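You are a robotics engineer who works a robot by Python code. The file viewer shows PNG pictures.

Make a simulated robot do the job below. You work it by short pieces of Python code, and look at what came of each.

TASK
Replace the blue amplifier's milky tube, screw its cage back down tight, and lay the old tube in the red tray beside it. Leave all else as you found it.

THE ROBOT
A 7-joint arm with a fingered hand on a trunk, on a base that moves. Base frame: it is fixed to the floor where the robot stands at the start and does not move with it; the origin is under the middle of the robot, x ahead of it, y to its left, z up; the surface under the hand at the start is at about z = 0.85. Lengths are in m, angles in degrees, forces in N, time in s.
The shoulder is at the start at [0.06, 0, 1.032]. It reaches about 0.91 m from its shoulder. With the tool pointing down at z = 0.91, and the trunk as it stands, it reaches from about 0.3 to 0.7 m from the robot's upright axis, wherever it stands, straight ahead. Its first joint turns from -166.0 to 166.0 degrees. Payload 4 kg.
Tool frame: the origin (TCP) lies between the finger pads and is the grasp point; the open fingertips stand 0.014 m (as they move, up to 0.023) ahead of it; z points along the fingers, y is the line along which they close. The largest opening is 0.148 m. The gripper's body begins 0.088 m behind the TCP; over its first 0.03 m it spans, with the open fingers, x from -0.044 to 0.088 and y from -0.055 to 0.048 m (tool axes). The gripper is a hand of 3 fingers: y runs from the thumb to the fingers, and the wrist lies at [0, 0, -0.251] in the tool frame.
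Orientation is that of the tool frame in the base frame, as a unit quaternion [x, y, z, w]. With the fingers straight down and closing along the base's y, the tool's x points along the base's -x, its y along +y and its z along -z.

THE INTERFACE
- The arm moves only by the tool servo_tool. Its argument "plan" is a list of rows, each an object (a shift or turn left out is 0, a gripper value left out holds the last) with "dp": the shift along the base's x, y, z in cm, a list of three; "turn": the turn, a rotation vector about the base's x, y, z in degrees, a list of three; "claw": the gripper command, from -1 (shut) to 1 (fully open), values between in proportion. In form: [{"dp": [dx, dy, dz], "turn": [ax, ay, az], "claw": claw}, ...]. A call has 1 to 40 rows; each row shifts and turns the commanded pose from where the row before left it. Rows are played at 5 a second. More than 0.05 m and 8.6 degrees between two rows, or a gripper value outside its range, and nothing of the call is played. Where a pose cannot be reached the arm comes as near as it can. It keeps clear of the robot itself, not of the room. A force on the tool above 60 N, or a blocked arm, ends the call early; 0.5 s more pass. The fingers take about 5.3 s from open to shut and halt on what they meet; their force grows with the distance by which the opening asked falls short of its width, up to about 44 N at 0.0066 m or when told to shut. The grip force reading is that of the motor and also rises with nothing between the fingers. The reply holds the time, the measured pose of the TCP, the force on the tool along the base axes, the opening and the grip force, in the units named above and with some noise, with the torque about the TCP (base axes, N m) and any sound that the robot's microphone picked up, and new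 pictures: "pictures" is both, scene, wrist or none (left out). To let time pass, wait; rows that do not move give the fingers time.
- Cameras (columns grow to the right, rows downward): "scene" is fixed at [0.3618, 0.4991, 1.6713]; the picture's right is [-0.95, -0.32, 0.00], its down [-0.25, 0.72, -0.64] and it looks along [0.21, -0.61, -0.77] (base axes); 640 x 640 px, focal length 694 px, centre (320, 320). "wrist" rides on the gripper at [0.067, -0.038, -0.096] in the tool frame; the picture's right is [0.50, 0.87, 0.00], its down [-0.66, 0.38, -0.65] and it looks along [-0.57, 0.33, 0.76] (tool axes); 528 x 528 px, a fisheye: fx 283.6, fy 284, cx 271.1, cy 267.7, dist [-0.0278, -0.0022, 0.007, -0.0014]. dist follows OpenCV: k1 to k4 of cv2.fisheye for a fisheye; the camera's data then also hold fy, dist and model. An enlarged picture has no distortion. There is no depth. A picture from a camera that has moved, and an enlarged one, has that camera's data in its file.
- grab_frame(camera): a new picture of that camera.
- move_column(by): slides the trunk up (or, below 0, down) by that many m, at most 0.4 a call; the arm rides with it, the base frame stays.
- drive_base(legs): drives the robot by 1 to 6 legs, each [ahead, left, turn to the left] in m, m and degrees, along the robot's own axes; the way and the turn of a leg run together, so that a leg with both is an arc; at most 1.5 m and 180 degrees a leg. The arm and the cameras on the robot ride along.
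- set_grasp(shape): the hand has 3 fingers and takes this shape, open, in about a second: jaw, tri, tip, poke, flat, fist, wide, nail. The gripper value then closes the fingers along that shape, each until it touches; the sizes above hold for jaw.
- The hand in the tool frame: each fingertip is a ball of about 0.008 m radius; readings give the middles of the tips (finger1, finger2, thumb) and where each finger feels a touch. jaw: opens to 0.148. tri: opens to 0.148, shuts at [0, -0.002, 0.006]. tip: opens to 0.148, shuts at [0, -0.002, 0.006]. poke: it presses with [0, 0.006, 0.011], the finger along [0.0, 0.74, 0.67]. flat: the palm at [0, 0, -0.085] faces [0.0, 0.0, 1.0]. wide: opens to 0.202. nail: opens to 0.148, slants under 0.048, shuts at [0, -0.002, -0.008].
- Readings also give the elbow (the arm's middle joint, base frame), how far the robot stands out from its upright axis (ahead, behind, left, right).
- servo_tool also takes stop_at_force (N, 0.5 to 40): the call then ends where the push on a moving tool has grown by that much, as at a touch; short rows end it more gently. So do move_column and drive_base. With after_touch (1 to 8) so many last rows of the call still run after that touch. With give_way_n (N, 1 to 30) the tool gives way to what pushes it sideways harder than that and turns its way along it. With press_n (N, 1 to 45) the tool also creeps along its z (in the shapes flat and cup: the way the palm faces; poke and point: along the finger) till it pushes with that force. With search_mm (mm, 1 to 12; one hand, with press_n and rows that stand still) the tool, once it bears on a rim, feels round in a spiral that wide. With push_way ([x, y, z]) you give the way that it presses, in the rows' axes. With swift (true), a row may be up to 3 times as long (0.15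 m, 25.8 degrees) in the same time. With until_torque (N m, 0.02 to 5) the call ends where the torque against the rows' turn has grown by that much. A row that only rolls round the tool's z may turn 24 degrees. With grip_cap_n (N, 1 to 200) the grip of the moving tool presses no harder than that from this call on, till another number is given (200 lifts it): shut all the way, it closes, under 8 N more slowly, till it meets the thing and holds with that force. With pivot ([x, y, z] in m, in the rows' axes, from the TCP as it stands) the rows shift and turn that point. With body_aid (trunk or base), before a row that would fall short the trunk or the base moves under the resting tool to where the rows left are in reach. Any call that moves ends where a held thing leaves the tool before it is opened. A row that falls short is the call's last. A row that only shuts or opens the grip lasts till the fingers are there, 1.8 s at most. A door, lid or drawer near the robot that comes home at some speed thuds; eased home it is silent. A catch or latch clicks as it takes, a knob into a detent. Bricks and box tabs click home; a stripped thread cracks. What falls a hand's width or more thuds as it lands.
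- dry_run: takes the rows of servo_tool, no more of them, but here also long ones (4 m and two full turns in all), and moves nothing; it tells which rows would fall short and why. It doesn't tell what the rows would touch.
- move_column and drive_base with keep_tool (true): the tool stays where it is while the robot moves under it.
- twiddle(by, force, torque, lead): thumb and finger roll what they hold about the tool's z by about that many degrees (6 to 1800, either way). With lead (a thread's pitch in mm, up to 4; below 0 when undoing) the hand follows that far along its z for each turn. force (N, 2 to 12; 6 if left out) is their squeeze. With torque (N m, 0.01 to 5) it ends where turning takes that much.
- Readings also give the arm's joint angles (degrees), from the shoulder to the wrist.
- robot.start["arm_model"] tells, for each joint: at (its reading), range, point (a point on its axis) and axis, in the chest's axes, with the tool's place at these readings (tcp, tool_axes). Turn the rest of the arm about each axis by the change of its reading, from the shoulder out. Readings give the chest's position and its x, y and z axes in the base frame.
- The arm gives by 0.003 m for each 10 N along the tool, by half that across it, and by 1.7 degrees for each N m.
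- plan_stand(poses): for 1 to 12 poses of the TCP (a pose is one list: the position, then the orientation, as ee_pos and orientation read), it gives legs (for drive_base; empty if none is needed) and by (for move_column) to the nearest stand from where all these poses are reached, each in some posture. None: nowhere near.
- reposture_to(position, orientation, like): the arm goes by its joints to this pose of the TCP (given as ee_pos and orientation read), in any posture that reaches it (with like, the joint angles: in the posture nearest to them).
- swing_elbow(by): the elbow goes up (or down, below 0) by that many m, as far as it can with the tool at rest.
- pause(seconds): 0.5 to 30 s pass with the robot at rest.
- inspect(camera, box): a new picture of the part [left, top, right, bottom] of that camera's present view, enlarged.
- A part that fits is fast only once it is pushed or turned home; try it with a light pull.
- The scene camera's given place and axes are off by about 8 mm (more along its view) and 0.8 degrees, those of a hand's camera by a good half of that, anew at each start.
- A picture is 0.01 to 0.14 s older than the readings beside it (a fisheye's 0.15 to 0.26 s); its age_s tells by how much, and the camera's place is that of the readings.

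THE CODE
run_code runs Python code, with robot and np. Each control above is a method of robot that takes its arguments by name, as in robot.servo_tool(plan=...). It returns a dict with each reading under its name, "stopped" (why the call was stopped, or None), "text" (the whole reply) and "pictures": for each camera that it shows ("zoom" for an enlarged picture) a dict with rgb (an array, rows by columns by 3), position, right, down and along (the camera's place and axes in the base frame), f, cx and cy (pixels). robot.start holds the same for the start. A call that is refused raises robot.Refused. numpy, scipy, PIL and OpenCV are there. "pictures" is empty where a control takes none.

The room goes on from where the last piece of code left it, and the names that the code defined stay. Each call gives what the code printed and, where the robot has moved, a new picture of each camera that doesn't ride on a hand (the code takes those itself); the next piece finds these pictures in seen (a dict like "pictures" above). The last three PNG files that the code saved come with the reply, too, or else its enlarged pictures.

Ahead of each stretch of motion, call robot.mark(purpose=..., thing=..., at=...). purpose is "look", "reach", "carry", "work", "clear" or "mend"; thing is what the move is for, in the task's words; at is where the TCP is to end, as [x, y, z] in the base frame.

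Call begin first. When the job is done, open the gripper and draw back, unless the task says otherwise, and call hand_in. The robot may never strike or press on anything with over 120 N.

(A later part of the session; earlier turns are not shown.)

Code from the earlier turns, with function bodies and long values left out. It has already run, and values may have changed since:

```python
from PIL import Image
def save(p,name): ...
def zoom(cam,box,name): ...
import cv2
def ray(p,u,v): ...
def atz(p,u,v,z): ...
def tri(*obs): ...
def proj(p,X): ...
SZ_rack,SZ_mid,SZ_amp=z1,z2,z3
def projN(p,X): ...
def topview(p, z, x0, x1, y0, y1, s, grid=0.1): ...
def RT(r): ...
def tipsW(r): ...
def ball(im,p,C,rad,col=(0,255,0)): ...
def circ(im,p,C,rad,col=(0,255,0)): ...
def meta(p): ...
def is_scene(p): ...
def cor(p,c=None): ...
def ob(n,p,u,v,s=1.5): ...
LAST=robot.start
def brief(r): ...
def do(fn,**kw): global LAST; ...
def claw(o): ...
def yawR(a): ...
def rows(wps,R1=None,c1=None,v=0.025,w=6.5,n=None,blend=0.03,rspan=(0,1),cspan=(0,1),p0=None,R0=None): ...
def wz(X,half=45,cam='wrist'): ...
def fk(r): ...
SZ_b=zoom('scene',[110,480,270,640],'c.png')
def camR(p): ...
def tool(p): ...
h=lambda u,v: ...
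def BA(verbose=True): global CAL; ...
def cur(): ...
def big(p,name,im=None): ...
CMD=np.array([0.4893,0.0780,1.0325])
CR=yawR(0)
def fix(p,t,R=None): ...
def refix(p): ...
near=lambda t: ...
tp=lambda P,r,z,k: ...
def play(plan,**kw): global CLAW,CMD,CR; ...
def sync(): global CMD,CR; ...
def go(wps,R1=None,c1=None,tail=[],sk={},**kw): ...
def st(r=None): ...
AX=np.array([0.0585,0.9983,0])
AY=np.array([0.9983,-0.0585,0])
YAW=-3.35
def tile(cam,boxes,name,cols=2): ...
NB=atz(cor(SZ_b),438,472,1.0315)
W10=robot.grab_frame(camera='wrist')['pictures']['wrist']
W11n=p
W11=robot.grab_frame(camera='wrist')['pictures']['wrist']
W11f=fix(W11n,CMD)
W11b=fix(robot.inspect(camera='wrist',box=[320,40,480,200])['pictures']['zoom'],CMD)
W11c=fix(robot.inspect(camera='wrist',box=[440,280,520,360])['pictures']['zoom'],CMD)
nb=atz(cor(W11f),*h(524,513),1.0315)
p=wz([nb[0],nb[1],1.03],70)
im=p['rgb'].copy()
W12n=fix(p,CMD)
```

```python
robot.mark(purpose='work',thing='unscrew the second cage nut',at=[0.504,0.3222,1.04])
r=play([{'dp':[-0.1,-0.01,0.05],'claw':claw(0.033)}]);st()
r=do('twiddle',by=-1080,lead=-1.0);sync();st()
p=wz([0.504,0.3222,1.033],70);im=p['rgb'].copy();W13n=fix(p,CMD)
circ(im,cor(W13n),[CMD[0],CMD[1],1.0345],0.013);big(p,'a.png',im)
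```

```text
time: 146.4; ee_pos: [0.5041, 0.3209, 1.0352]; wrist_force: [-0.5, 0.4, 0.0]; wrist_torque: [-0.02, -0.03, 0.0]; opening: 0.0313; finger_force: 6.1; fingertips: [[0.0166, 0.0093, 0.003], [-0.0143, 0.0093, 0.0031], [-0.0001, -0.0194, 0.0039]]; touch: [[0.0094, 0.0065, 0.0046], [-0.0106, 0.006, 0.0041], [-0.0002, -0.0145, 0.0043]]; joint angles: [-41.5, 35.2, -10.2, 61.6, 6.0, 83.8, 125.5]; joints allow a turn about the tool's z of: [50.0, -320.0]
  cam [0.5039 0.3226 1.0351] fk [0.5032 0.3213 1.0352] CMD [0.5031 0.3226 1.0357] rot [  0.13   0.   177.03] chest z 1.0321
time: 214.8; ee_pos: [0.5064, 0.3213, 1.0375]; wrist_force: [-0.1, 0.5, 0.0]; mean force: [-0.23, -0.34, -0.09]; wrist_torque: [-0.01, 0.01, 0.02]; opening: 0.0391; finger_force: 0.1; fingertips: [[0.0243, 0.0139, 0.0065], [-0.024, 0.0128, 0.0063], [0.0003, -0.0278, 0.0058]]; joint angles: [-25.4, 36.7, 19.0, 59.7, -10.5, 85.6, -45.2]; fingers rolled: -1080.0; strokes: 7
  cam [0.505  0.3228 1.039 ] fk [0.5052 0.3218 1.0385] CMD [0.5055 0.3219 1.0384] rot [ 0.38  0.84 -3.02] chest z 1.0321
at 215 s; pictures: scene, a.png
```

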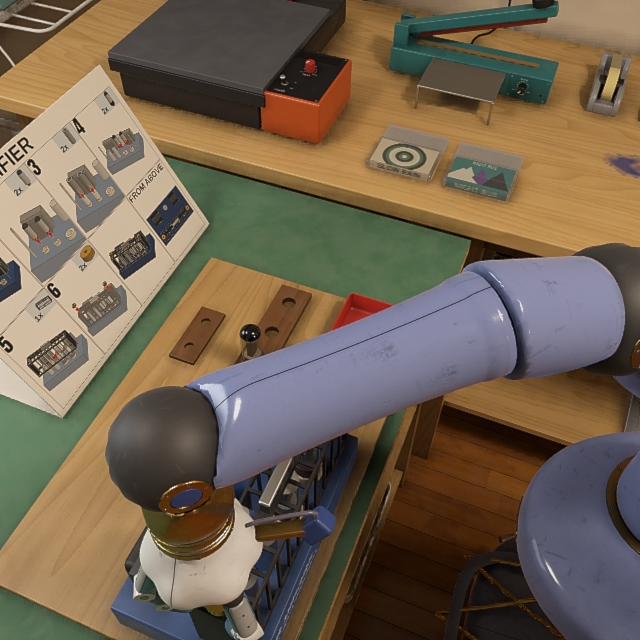

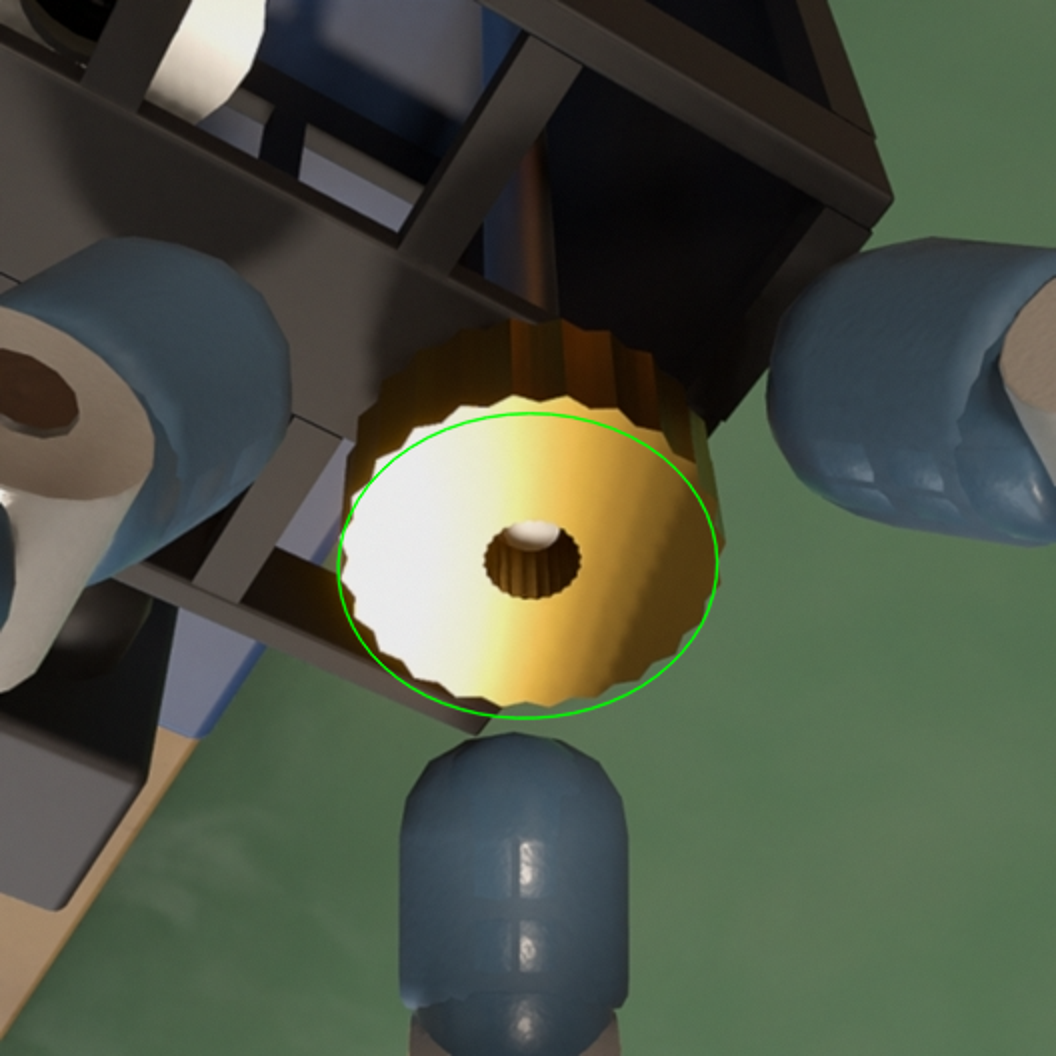

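```python
robot.mark(purpose='mend',thing='check the pinch on the captive second nut',at=[0.5042,0.3218,1.0384])
ims=[]
r=play([{'dp':[-0.12,0,0],'turn':[-0.3,-0.7,0]}],grip_cap_n=4)
for cap in (4,10,20):
    r=play([{'claw':-1},{},{},{},{}],grip_cap_n=cap);print(cap);st()
    ims.append(robot.inspect(camera='wrist',box=[205,180,345,320])['pictures']['zoom']['rgb'])
r=play([{},{},{},{}],grip_cap_n=5);st()
ims.append(robot.inspect(camera='wrist',box=[205,180,345,320])['pictures']['zoom']['rgb'])
Image.fromarray(np.vstack([np.hstack(ims[:2]),np.hstack(ims[2:])])).save('a.png')
```

```text
4
time: 217.3; ee_pos: [0.5041, 0.3219, 1.0389]; wrist_force: [0.4, 0.2, -0.9]; mean force: [0.07, -0.18, 0.01]; wrist_torque: [0.01, 0.0, -0.01]; opening: 0.0216; finger_force: 4.0; fingertips: [[0.0157, 0.0092, 0.0055], [-0.0174, 0.0109, 0.0061], [0.0001, -0.0175, 0.0058]]; touch: [[0.0104, 0.0063, 0.0059], [-0.0107, 0.0079, 0.0055], [0.0023, -0.0131, 0.0058]]; joint angles: [-25.7, 36.0, 18.9, 60.9, -10.9, 84.8, -44.8]; joints allow a turn about the tool's z of: [230.0, -140.0]
  cam [0.5036 0.321  1.0389] fk [0.503  0.3222 1.0383] CMD [0.5043 0.3219 1.0384] rot [-0.01  0.11 -3.  ] chest z 1.0321
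10
time: 219.2; ee_pos: [0.5044, 0.322, 1.039]; wrist_force: [-0.4, -0.7, 1.0]; mean force: [0.16, -0.6, 0.15]; wrist_torque: [0.0, -0.02, 0.01]; opening: 0.0211; finger_force: 10.1; fingertips: [[0.0157, 0.0079, 0.0062], [-0.0163, 0.0096, 0.0055], [0.0001, -0.0175, 0.0058]]; touch: [[0.011, 0.0051, 0.0061], [-0.0113, 0.0081, 0.0066], [0.0008, -0.0123, 0.0065]]; joint angles: [-25.7, 36.1, 18.9, 60.7, -10.9, 85.0, -44.9]; joints allow a turn about the tool's z of: [230.0, -140.0]
  cam [0.5038 0.321  1.039 ] fk [0.5034 0.322  1.0384] CMD [0.5043 0.3219 1.0384] rot [-0.04  0.16 -2.98] chest z 1.0321
20
time: 220.3; ee_pos: [0.504, 0.3211, 1.0386]; wrist_force: [0.6, -1.4, -0.2]; mean force: [0.3, -1.54, 0.12]; wrist_torque: [0.01, 0.0, -0.05]; opening: 0.0202; finger_force: 20.5; fingertips: [[0.0157, 0.0079, 0.0062], [-0.0156, 0.0085, 0.0047], [-0.0002, -0.0179, 0.0053]]; touch: [[0.011, 0.006, 0.0058], [-0.0102, 0.0081, 0.0054], [0.0006, -0.0122, 0.0055]]; joint angles: [-25.7, 36.0, 18.9, 60.7, -10.9, 84.9, -44.9]; joints allow a turn about the tool's z of: [230.0, -140.0]
  cam [0.5032 0.322  1.0371] fk [0.5037 0.3222 1.0393] CMD [0.5043 0.3219 1.0384] rot [-0.02  0.25 -3.03] chest z 1.0321
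time: 221.6; ee_pos: [0.5035, 0.3211, 1.039]; wrist_force: [1.0, 0.3, -0.6]; mean force: [0.66, -1.1, -0.14]; wrist_torque: [0.0, 0.01, -0.02]; opening: 0.021; finger_force: 5.6; fingertips: [[0.0154, 0.0085, 0.0057], [-0.016, 0.0098, 0.0064], [-0.0001, -0.0169, 0.0055]]; touch: [[0.0112, 0.0053, 0.0055], [-0.0109, 0.0078, 0.0059], [0.0019, -0.0114, 0.0063]]; joint angles: [-25.6, 35.9, 18.9, 60.9, -10.9, 84.9, -44.9]; joints allow a turn about the tool's z of: [230.0, -140.0]
  cam [0.5028 0.322  1.0375] fk [0.5035 0.3211 1.0392] CMD [0.5043 0.3219 1.0384] rot [-0.    0.21 -3.01] chest z 1.0321
at 222 s; pictures: scene, a.png
```

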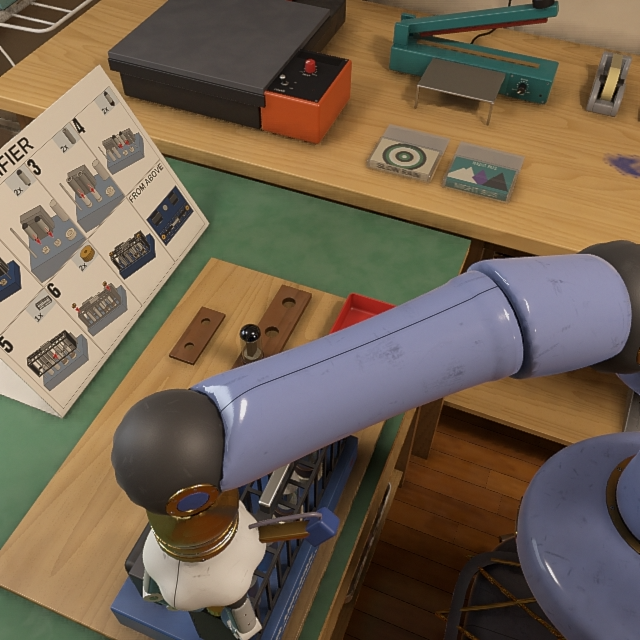

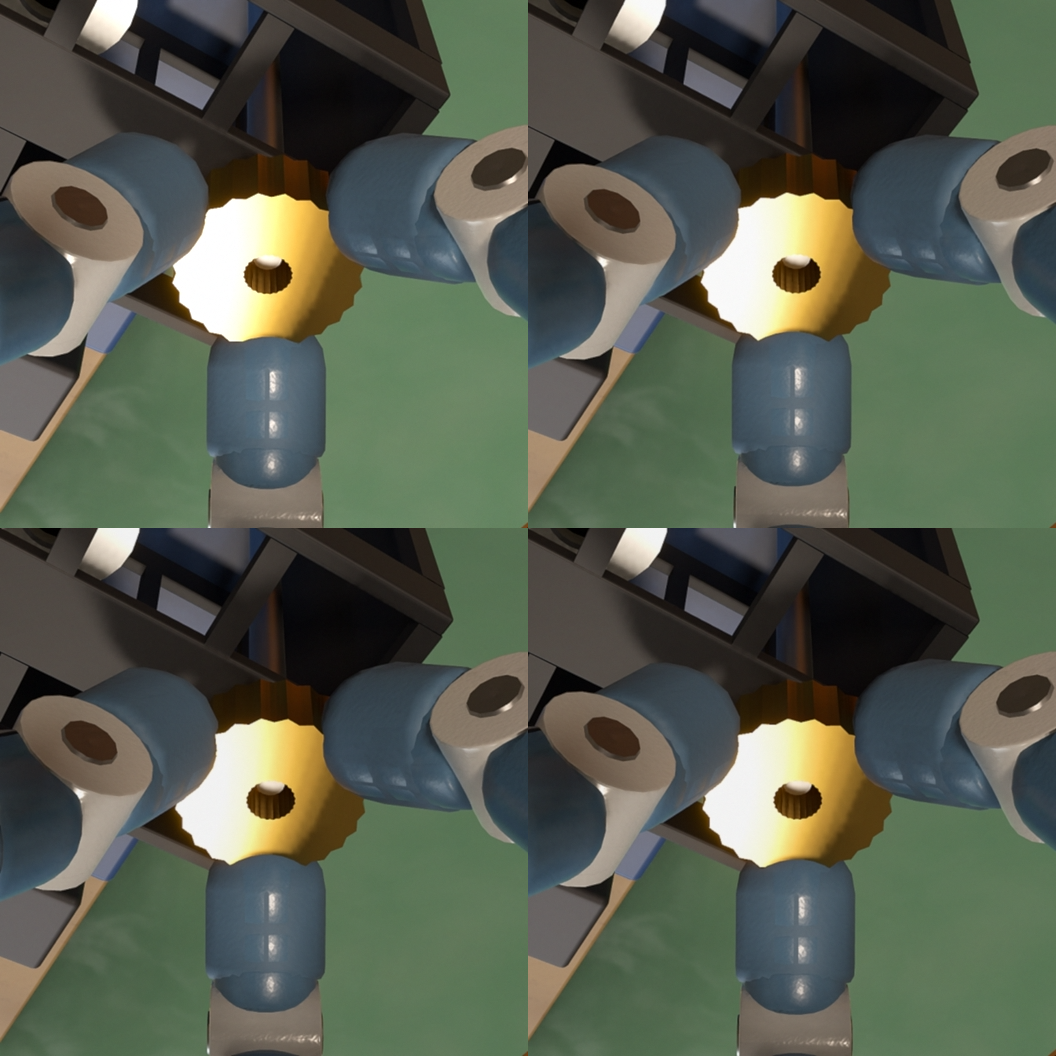

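```python
robot.mark(purpose='work',thing='unscrew the second cage nut',at=[0.504,0.3222,1.042])
r=do('twiddle',by=-900,lead=-1.0,force=4);sync();st()
p=robot.inspect(camera='wrist',box=[205,180,345,320])['pictures']['zoom'];big(p,'a.png');W14n=fix(p,CMD)
```

```text
time: 250.9; ee_pos: [0.5047, 0.3218, 1.046]; wrist_force: [-0.5, -0.1, -0.2]; wrist_torque: [-0.01, -0.04, 0.02]; opening: 0.0207; finger_force: 4.0; fingertips: [[0.0153, 0.0097, 0.0058], [-0.0172, 0.0095, 0.0061], [-0.0001, -0.0169, 0.0055]]; touch: [[0.011, 0.0057, 0.0058], [-0.0107, 0.0077, 0.0055], [0.0009, -0.0117, 0.0063]]; joint angles: [-15.4, 40.0, 41.1, 59.1, -25.2, 89.0, -157.8]; fingers rolled: -480.0; strokes: 4; stopped: it has come off its thread and is still held
  cam [0.504  0.3222 1.0463] fk [0.5033 0.3222 1.0466] CMD [0.5038 0.3221 1.0464] rot [ -0.16   0.35 117.48] chest z 1.0321
at 251 s; pictures: scene, a.png
```

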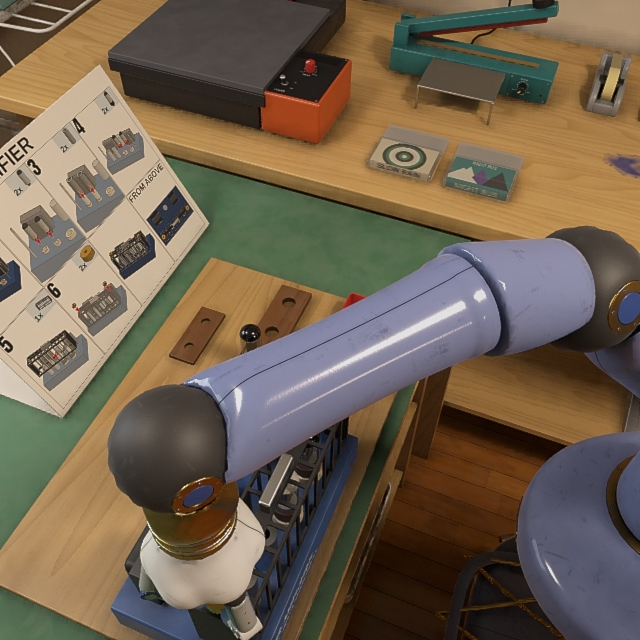

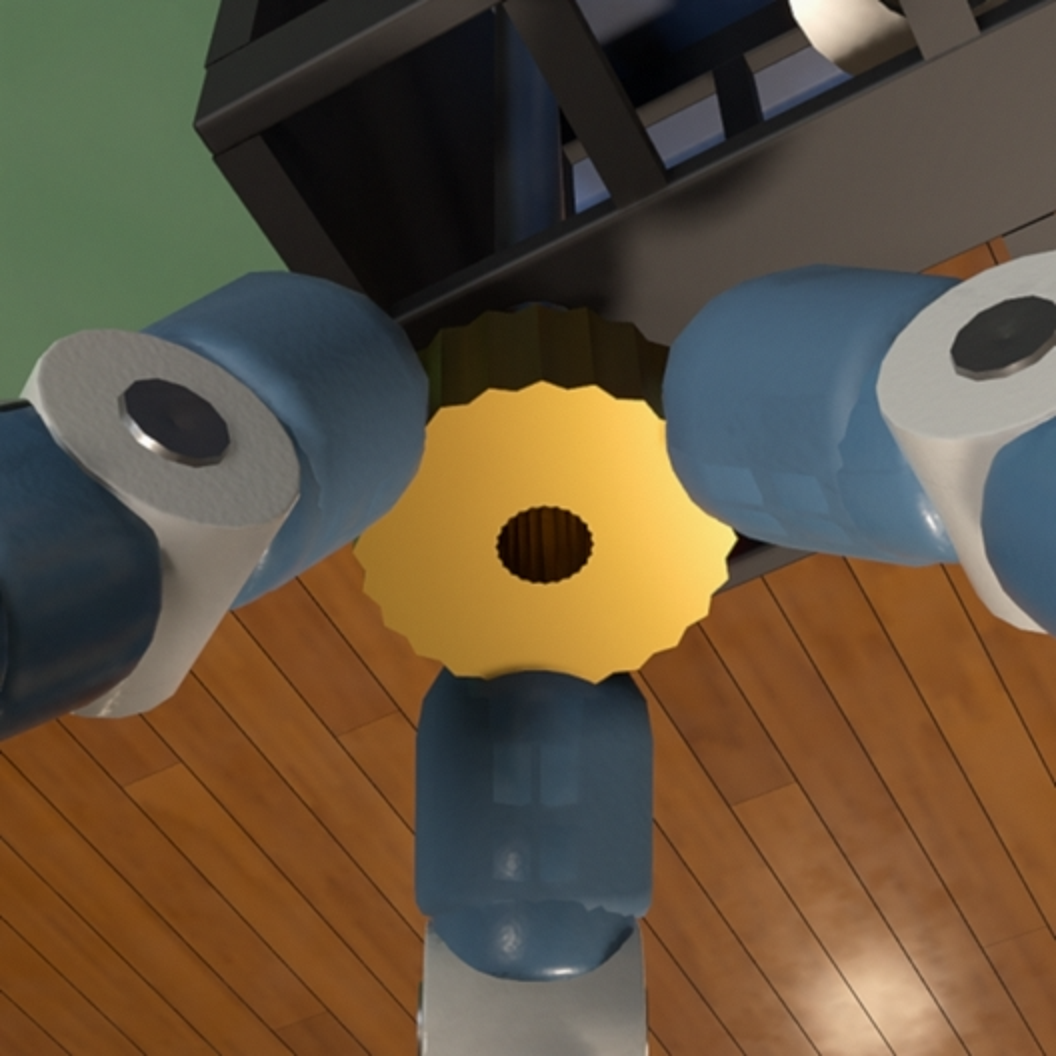

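```python
PB=np.array([0.5917,0.2435,0])+0.0155*AX
robot.mark(purpose='carry',thing='second cage nut, to rest on the transformer top',at=[PB[0],PB[1],0.996])
r=go([[CMD[0],CMD[1],1.058],[PB[0],PB[1],1.052],[PB[0],PB[1],1.002]],R1=yawR(116.65),v=0.012,blend=0.025,sk=dict(grip_cap_n=4));st()
p=robot.inspect(camera='wrist',box=[195,150,355,310])['pictures']['zoom'];W15n=fix(p,CMD);im=p['rgb'].copy()
circ(im,cor(W15n),[CMD[0],CMD[1],0.9817],0.013);big(p,'a.png',im)
S15=zoom('scene',[110,450,240,580],'b.png')
```

```text
time: 255.0; ee_pos: [0.594, 0.2587, 1.0027]; wrist_force: [0.7, 0.3, 0.0]; wrist_torque: [-0.01, 0.0, 0.04]; opening: 0.0212; finger_force: 2.9; fingertips: [[0.0154, 0.0096, 0.0055], [-0.0165, 0.0096, 0.0067], [-0.0001, -0.0169, 0.0055]]; touch: [[0.0117, 0.0063, 0.0067], [-0.0116, 0.0085, 0.0061], [0.0004, -0.011, 0.006]]; joint angles: [-11.0, 50.2, 37.9, 47.3, -28.3, 89.5, -169.1]; joints allow a turn about the tool's z of: [360.0, -10.0]
  cam [0.5946 0.2594 1.0027] fk [0.5935 0.259  1.0024] CMD [0.5926 0.259  1.002 ] rot [ -0.13   0.41 116.93] chest z 1.0321
at 255 s; pictures: scene, a.png, b.png
```

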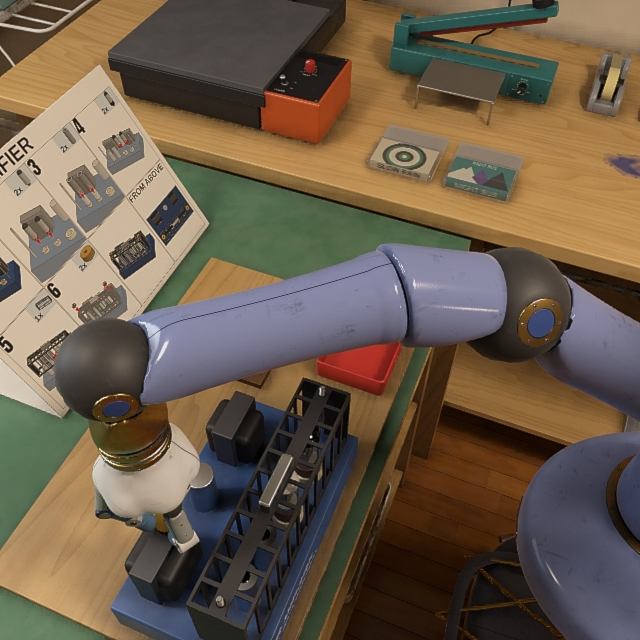

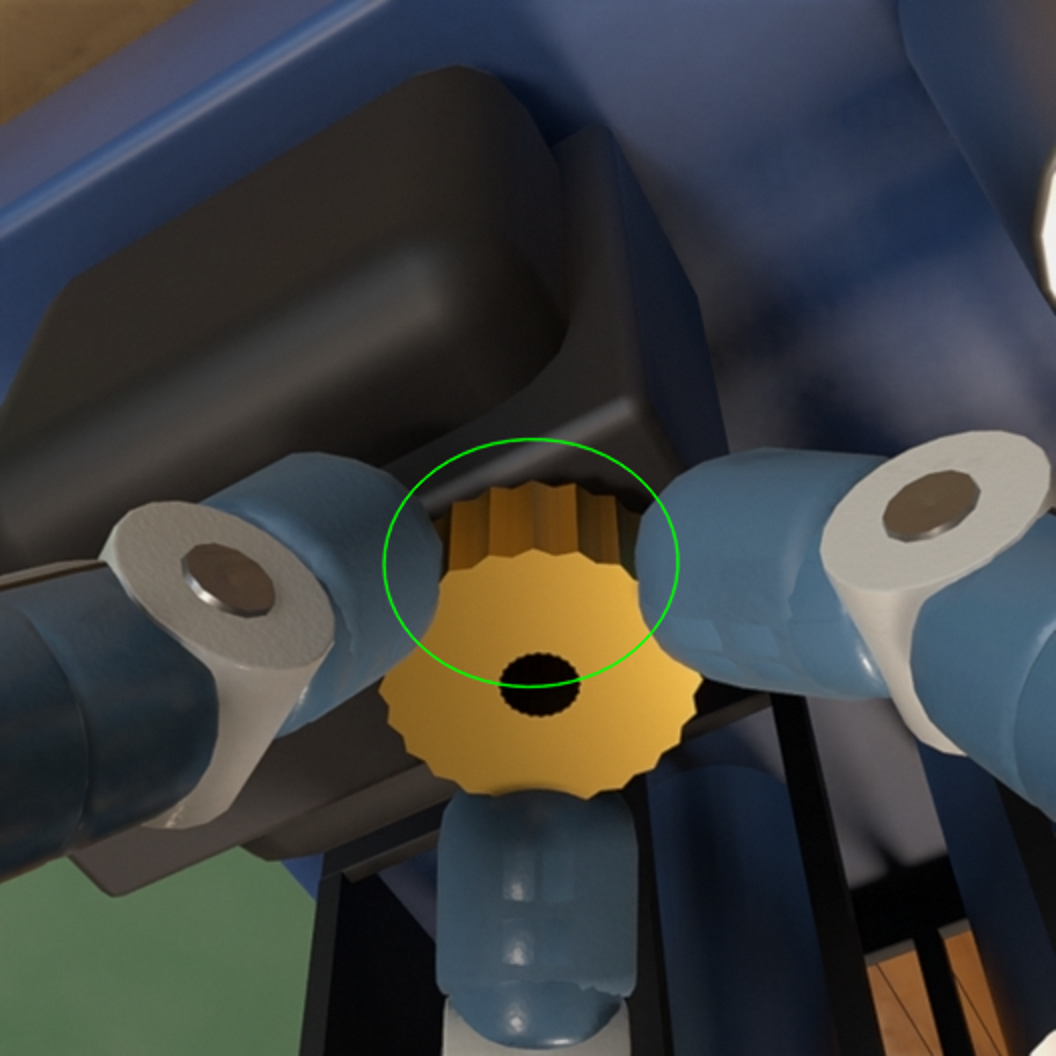

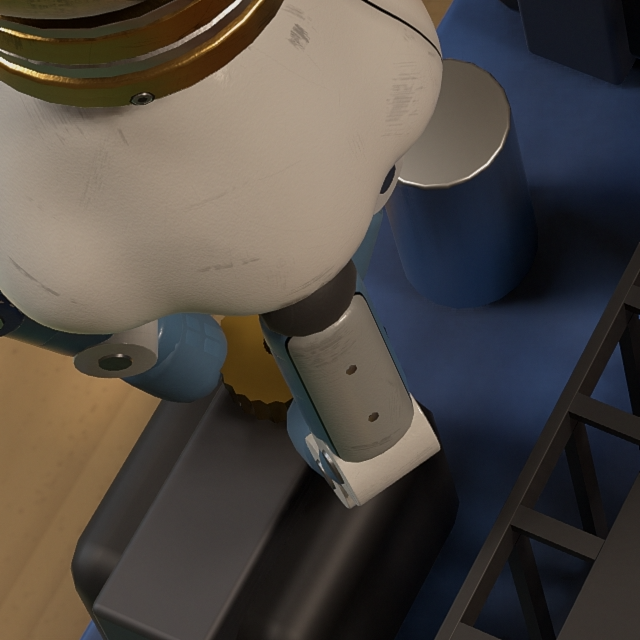

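```python
r=play([{'dp':[-0.09,0,-0.15]},{'dp':[-0.08,0,-0.15]}]+[{'dp':[0,0,-0.08]}]*9,stop_at_force=1.5);st();RB_place=LAST;PBt=CMD.copy()
a=robot.inspect(camera='wrist',box=[205,180,345,320])['pictures']['zoom']
if r['stopped']:
    robot.mark(purpose='clear',thing='second cage nut',at=[CMD[0],CMD[1],1.06])
    r=play([{'claw':claw(0.04)}]);st()
b=robot.inspect(camera='wrist',box=[205,180,345,320])['pictures']['zoom']
Image.fromarray(np.hstack([a['rgb'],b['rgb']])).save('a.png')
```

```text
time: 256.0; ee_pos: [0.5931, 0.2591, 1.0005]; wrist_force: [-0.4, -0.7, 1.0]; wrist_torque: [0.01, 0.02, 0.01]; opening: 0.0201; finger_force: 3.5; fingertips: [[0.0156, 0.0103, 0.0058], [-0.0174, 0.01, 0.0059], [-0.0001, -0.0169, 0.0055]]; touch: [[0.0107, 0.0057, 0.0053], [-0.0114, 0.0078, 0.0056], [0.0011, -0.0116, 0.0063]]; joint angles: [-10.7, 49.8, 38.0, 48.3, -28.2, 89.1, -168.9]; joints allow a turn about the tool's z of: [360.0, -10.0]; stopped in row 3: the force on the tool changed by as much as was asked; the commanded pose now lies on the row's line, as far along as the tool got
  cam [0.5924 0.259  1.0006] fk [0.5916 0.2584 1.0016] CMD [0.5922 0.2587 1.0011] rot [ -0.16   0.23 116.94] chest z 1.0321
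time: 257.4; ee_pos: [0.5917, 0.2586, 1.0011]; wrist_force: [0.5, 0.8, 1.0]; mean force: [0.05, -0.04, 0.01]; wrist_torque: [0.03, 0.01, 0.01]; opening: 0.0375; finger_force: 0.0; fingertips: [[0.0235, 0.0145, 0.0065], [-0.0246, 0.0132, 0.006], [-0.0003, -0.0276, 0.0052]]; joint angles: [-10.5, 49.6, 38.0, 48.8, -28.1, 88.8, -168.8]; joints allow a turn about the tool's z of: [360.0, -10.0]
  cam [0.5914 0.2578 1.001 ] fk [0.5912 0.2578 1.0011] CMD [0.5922 0.2587 1.0011] rot [ -0.14   0.39 116.97] chest z 1.0321
at 257 s; pictures: scene, a.png
```

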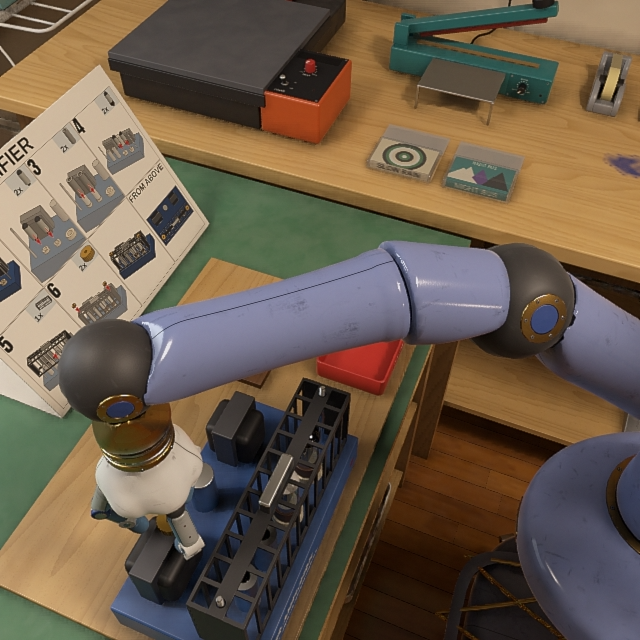

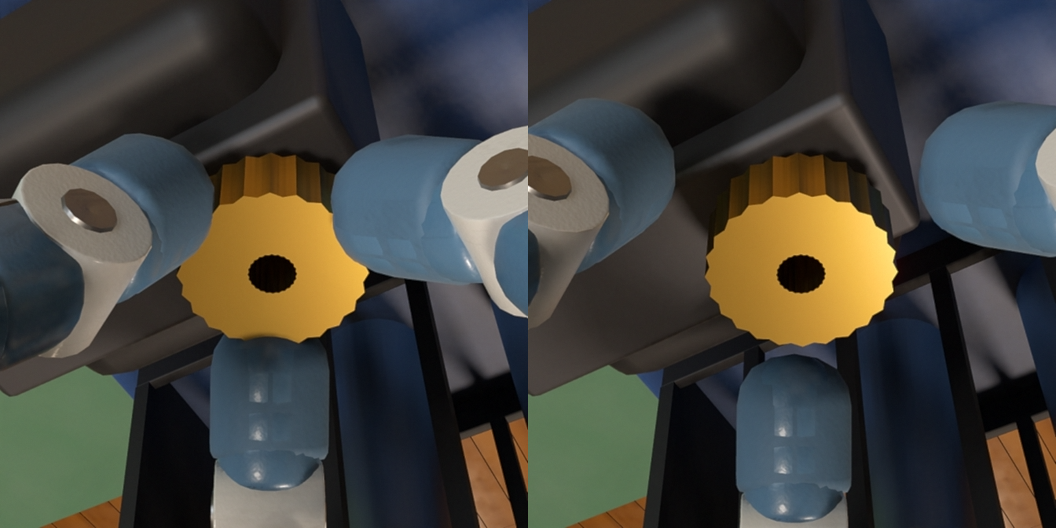

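```python
PBt=np.array([0.5917,0.2583,1.001]);W_nutB_rest=b
SA=np.array([0.4898,0.078,1.0305]);SB=np.array([0.5038,0.3222,1.0305]);HC=(SA+SB)/2
for z in (1.035,1.04,1.045):
    c=np.array([atz(cor(SZ_mid),u,v,z) for u,v in[(250,193),(312,215),(177,507),(110,481)]]);print(z,c.mean(0)-HC,np.linalg.norm(c[0]-c[1]),np.linalg.norm(c[1]-c[2]))
G=HC-0.0045*AY
robot.mark(purpose='reach',thing='cage handle',at=[G[0],G[1],1.037])
sync()
r=go([[CMD[0],CMD[1],1.072],[G[0],G[1],1.072],[G[0],G[1],1.06]],R1=yawR(90+YAW),rspan=(0.15,1),blend=0.035);st()
p=robot.grab_frame(camera='wrist')['pictures']['wrist'];big(p,'b.png')
sync()
p=robot.inspect(camera='wrist',box=[185,140,365,320])['pictures']['zoom'];W16n=fix(p,CMD);im=p['rgb'].copy()
def poly(im,p,P,col=(0,255,0),closed=True): cv2.polylines(im,[np.round(projN(p,np.array(P))*16).astype(np.int32)],closed,col,1,cv2.LINE_AA,4)
poly(im,cor(W16n),[[*(HC+a*0.03*AX+b_*0.006*AY)[:2],1.039] for a,b_ in[(-1,-1),(-1,1),(1,1),(1,-1)]]);big(p,'a.png',im)
```

```text
1.035 [-0.0004 -0.0001  0.0045] 0.01170778775105422 0.05805027691301483
1.04 [-0.0015  0.0022  0.0095] 0.011614124848676372 0.0575858717209216
1.045 [-0.0026  0.0045  0.0145] 0.011520461946298523 0.057121466528828484
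time: 259.9; ee_pos: [0.4928, 0.2024, 1.0591]; wrist_force: [-0.1, 0.7, 0.5]; wrist_torque: [0.0, -0.02, 0.02]; opening: 0.0375; finger_force: 0.1; fingertips: [[0.0235, 0.0145, 0.0065], [-0.0246, 0.0132, 0.006], [-0.0003, -0.0276, 0.0052]]; joint angles: [1.8, 23.5, 37.6, 80.7, -14.5, 80.1, -140.6]; joints allow a turn about the tool's z of: [330.0, -60.0]
  cam [0.4932 0.2005 1.0594] fk [0.4921 0.2005 1.0597] CMD [0.4923 0.2004 1.06  ] rot [-0.33 -0.51 86.47] chest z 1.0321
at 260 s; pictures: scene, b.png, a.png
```

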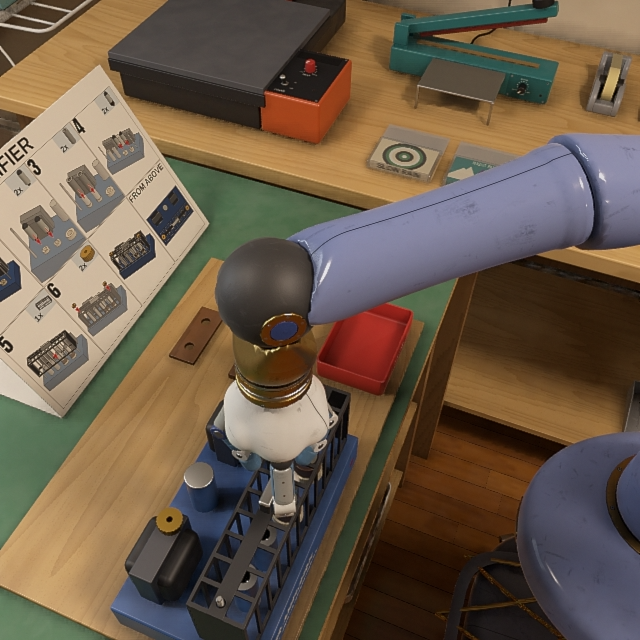

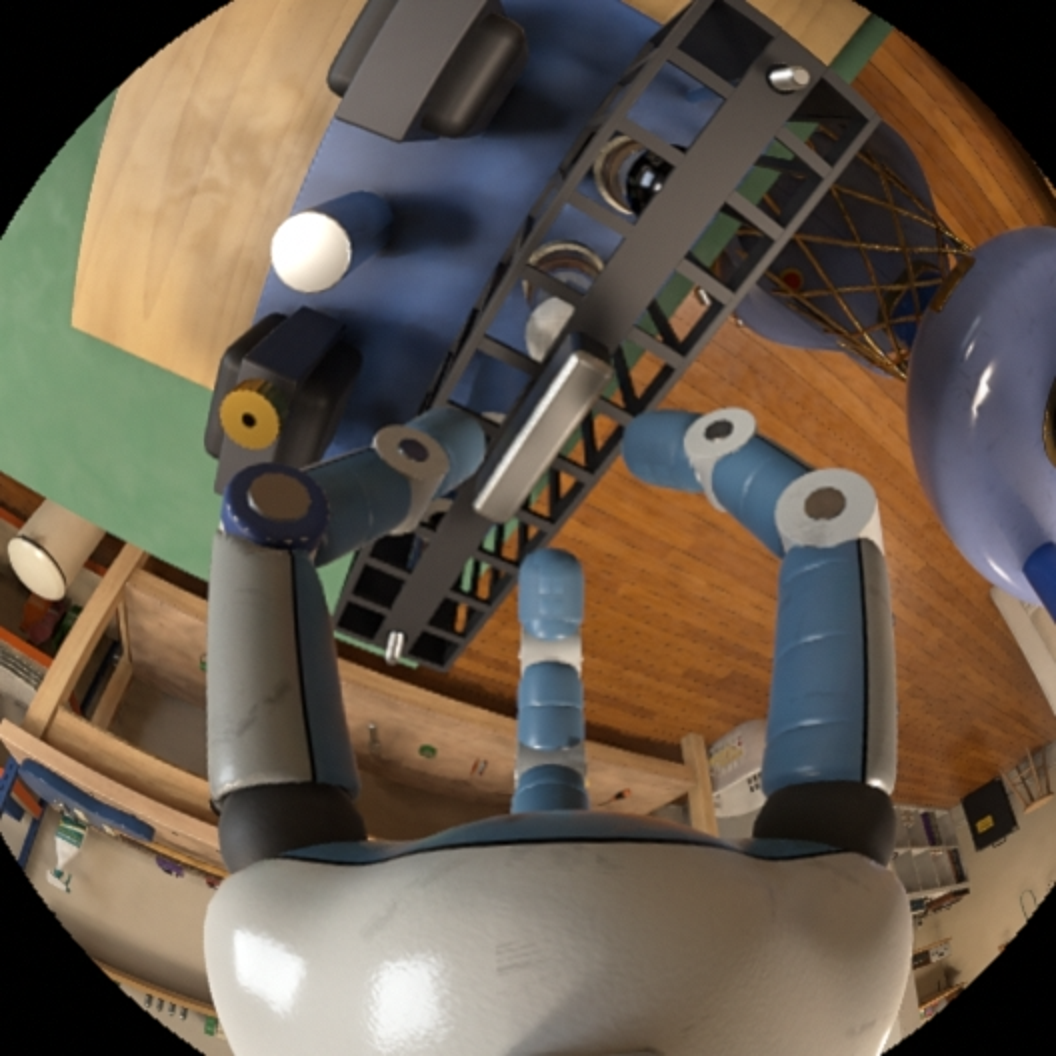

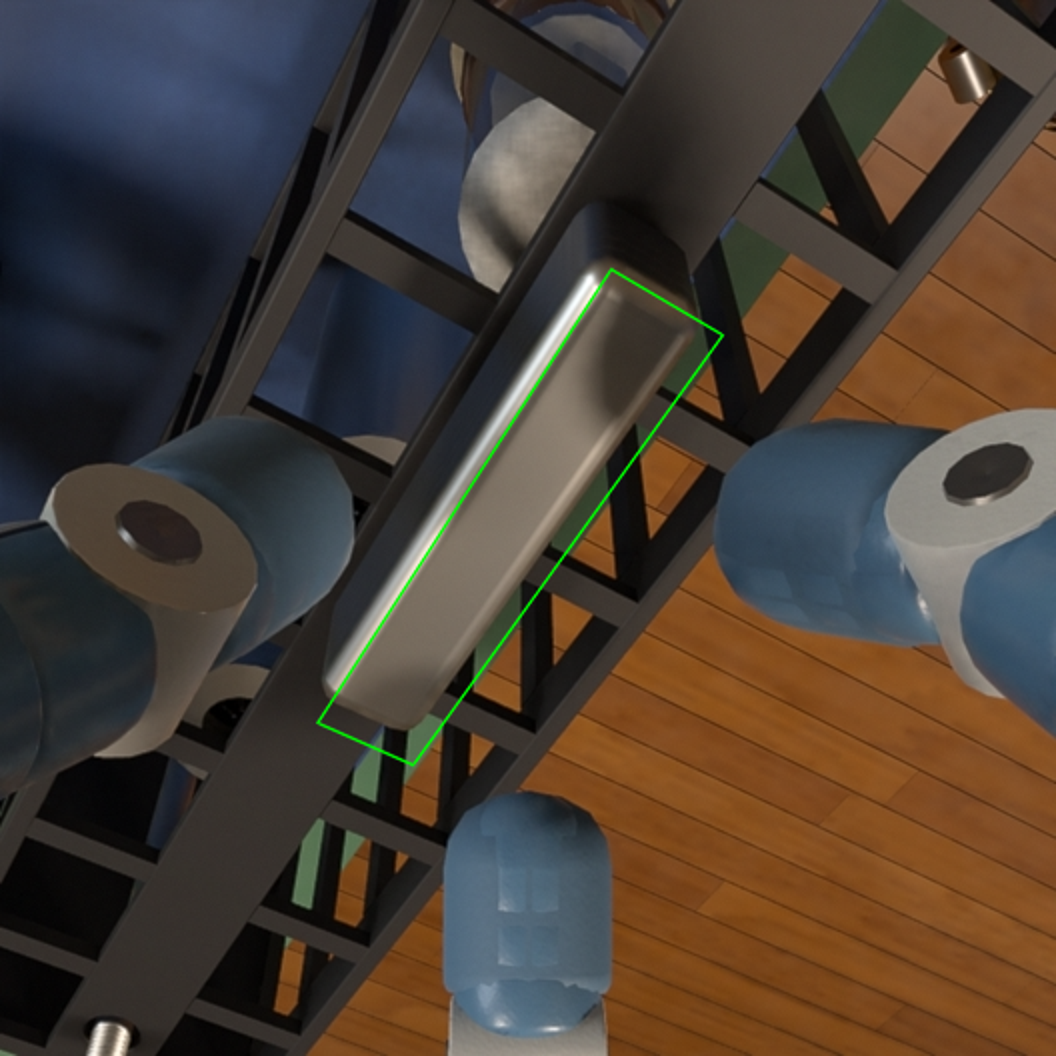

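```python
def syncR():
    global CR
    sync();CR=cur()[1]
syncR()
r=go([[G[0],G[1],1.0355]],R1=yawR(90+YAW),n=5,tail=[{'claw':-1},{},{},{}],sk=dict(grip_cap_n=14));st()
p=robot.inspect(camera='wrist',box=[185,160,365,340])['pictures']['zoom'];big(p,'a.png')
p=robot.grab_frame(camera='wrist')['pictures']['wrist'];big(p,'b.png')
```

```text
time: 263.8; ee_pos: [0.4933, 0.201, 1.035]; wrist_force: [-0.8, 0.6, 0.1]; mean force: [-0.14, 0.09, 0.22]; wrist_torque: [-0.02, -0.01, -0.05]; opening: 0.0131; finger_force: 14.4; fingertips: [[0.0088, 0.0064, 0.0023], [-0.0035, 0.0059, 0.0049], [0.0, -0.0177, 0.0064]]; touch: [[0.0066, 0.0035, 0.0033], [-0.0013, 0.002, 0.0049], [0.0004, -0.0119, 0.0059]]; joint angles: [1.8, 24.6, 37.3, 83.8, -15.1, 76.7, -140.0]; joints allow a turn about the tool's z of: [330.0, -60.0]
  cam [0.493  0.2015 1.0341] fk [0.4921 0.2007 1.0341] CMD [0.4923 0.2004 1.0355] rot [ 0.01  0.12 86.51] chest z 1.0321
at 264 s; pictures: scene, a.png, b.png
```

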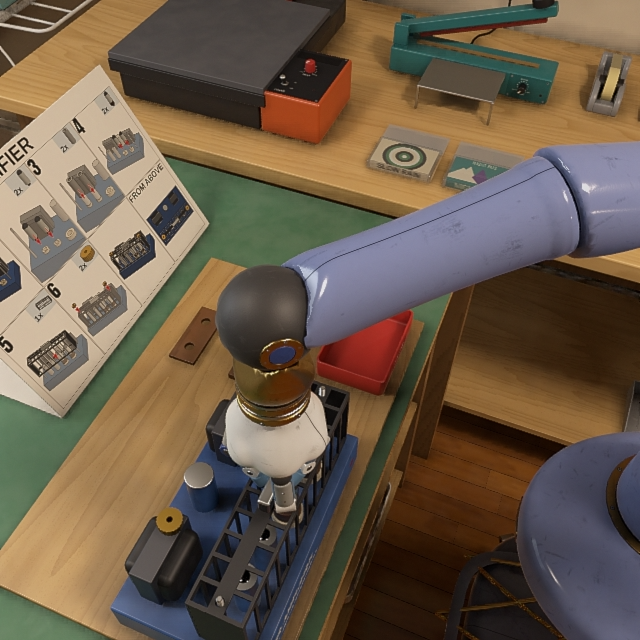

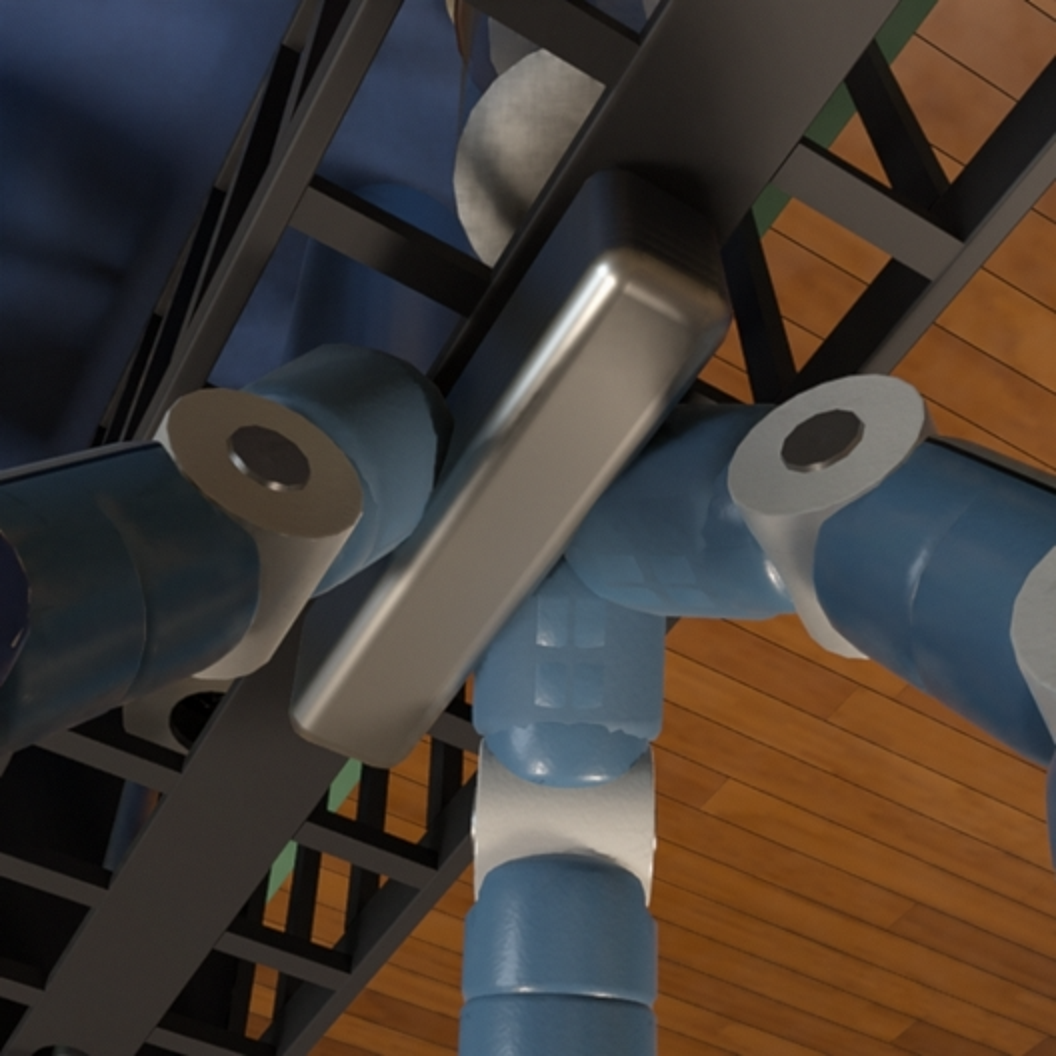

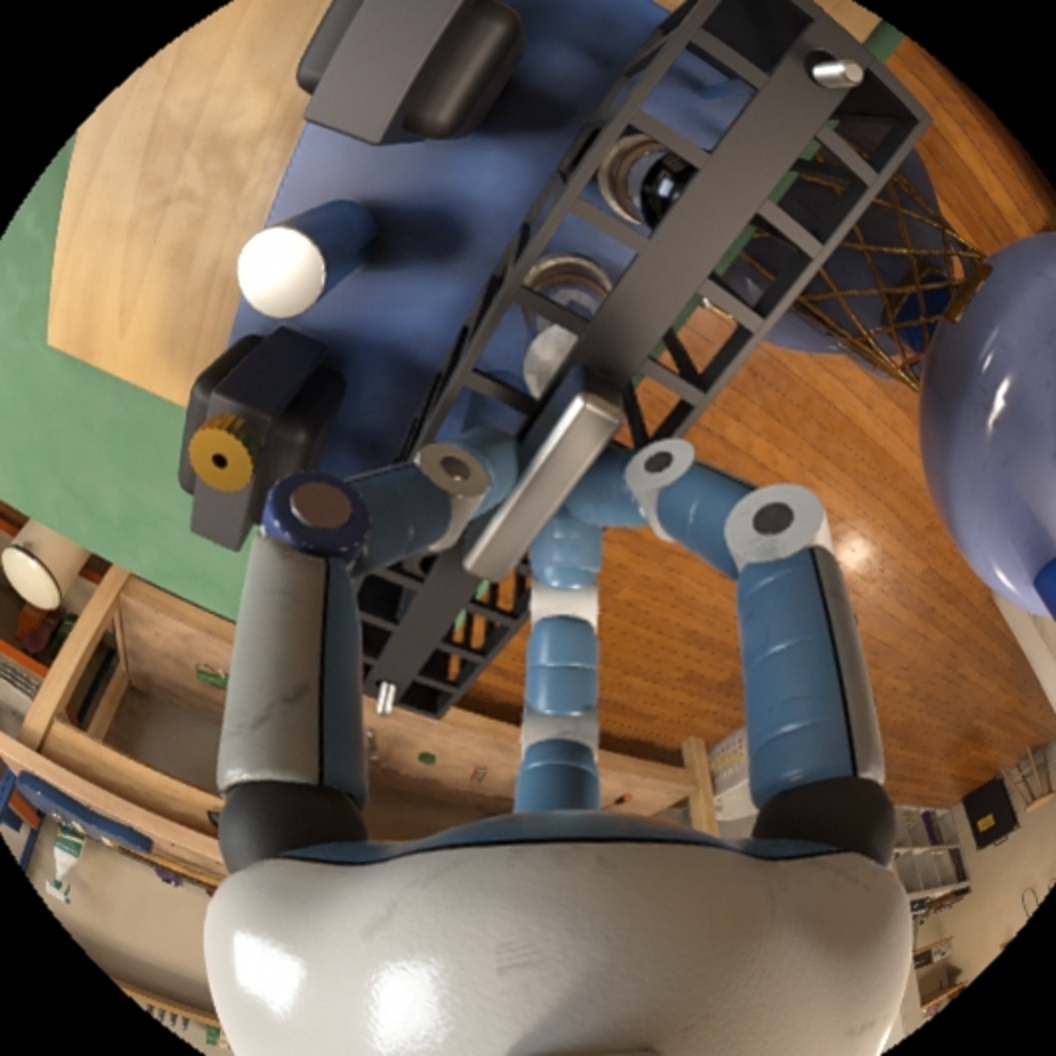

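```python
W17=fix(robot.grab_frame(camera='wrist')['pictures']['wrist'],[0.4926,0.2009,1.0345]);R17=LAST
robot.mark(purpose='carry',thing='cage, off the amplifier to the mat',at=[0.575,-0.30,0.98])
r=play([{'dp':[0,0,0.15]},{'dp':[0,0,0.2]},{'dp':[0,0,0.25]},{'dp':[0,0,0.2]},{},{}]);st()
p=robot.inspect(camera='wrist',box=[185,160,365,340])['pictures']['zoom'];big(p,'a.png')
p=robot.grab_frame(camera='wrist')['pictures']['wrist'];big(p,'b.png')
```

```text
time: 265.4; ee_pos: [0.4923, 0.2008, 1.0422]; wrist_force: [-0.3, 0.9, -2.8]; mean force: [-0.04, 0.38, -3.13]; wrist_torque: [0.03, 0.03, -0.03]; opening: 0.0124; finger_force: 13.9; fingertips: [[0.0087, 0.0056, 0.0032], [-0.0036, 0.0046, 0.0052], [0.0004, -0.018, 0.0075]]; touch: [[0.0071, 0.0007, 0.0052], [-0.0026, 0.0011, 0.0054], [-0.0001, -0.013, 0.006]]; joint angles: [1.8, 24.3, 37.4, 82.7, -14.8, 78.1, -140.3]; joints allow a turn about the tool's z of: [330.0, -60.0]
  cam [0.4926 0.2009 1.0421] fk [0.4916 0.2006 1.0424] CMD [0.4923 0.2004 1.0435] rot [-0.03  0.07 86.42] chest z 1.0321
at 265 s; pictures: scene, a.png, b.png
```

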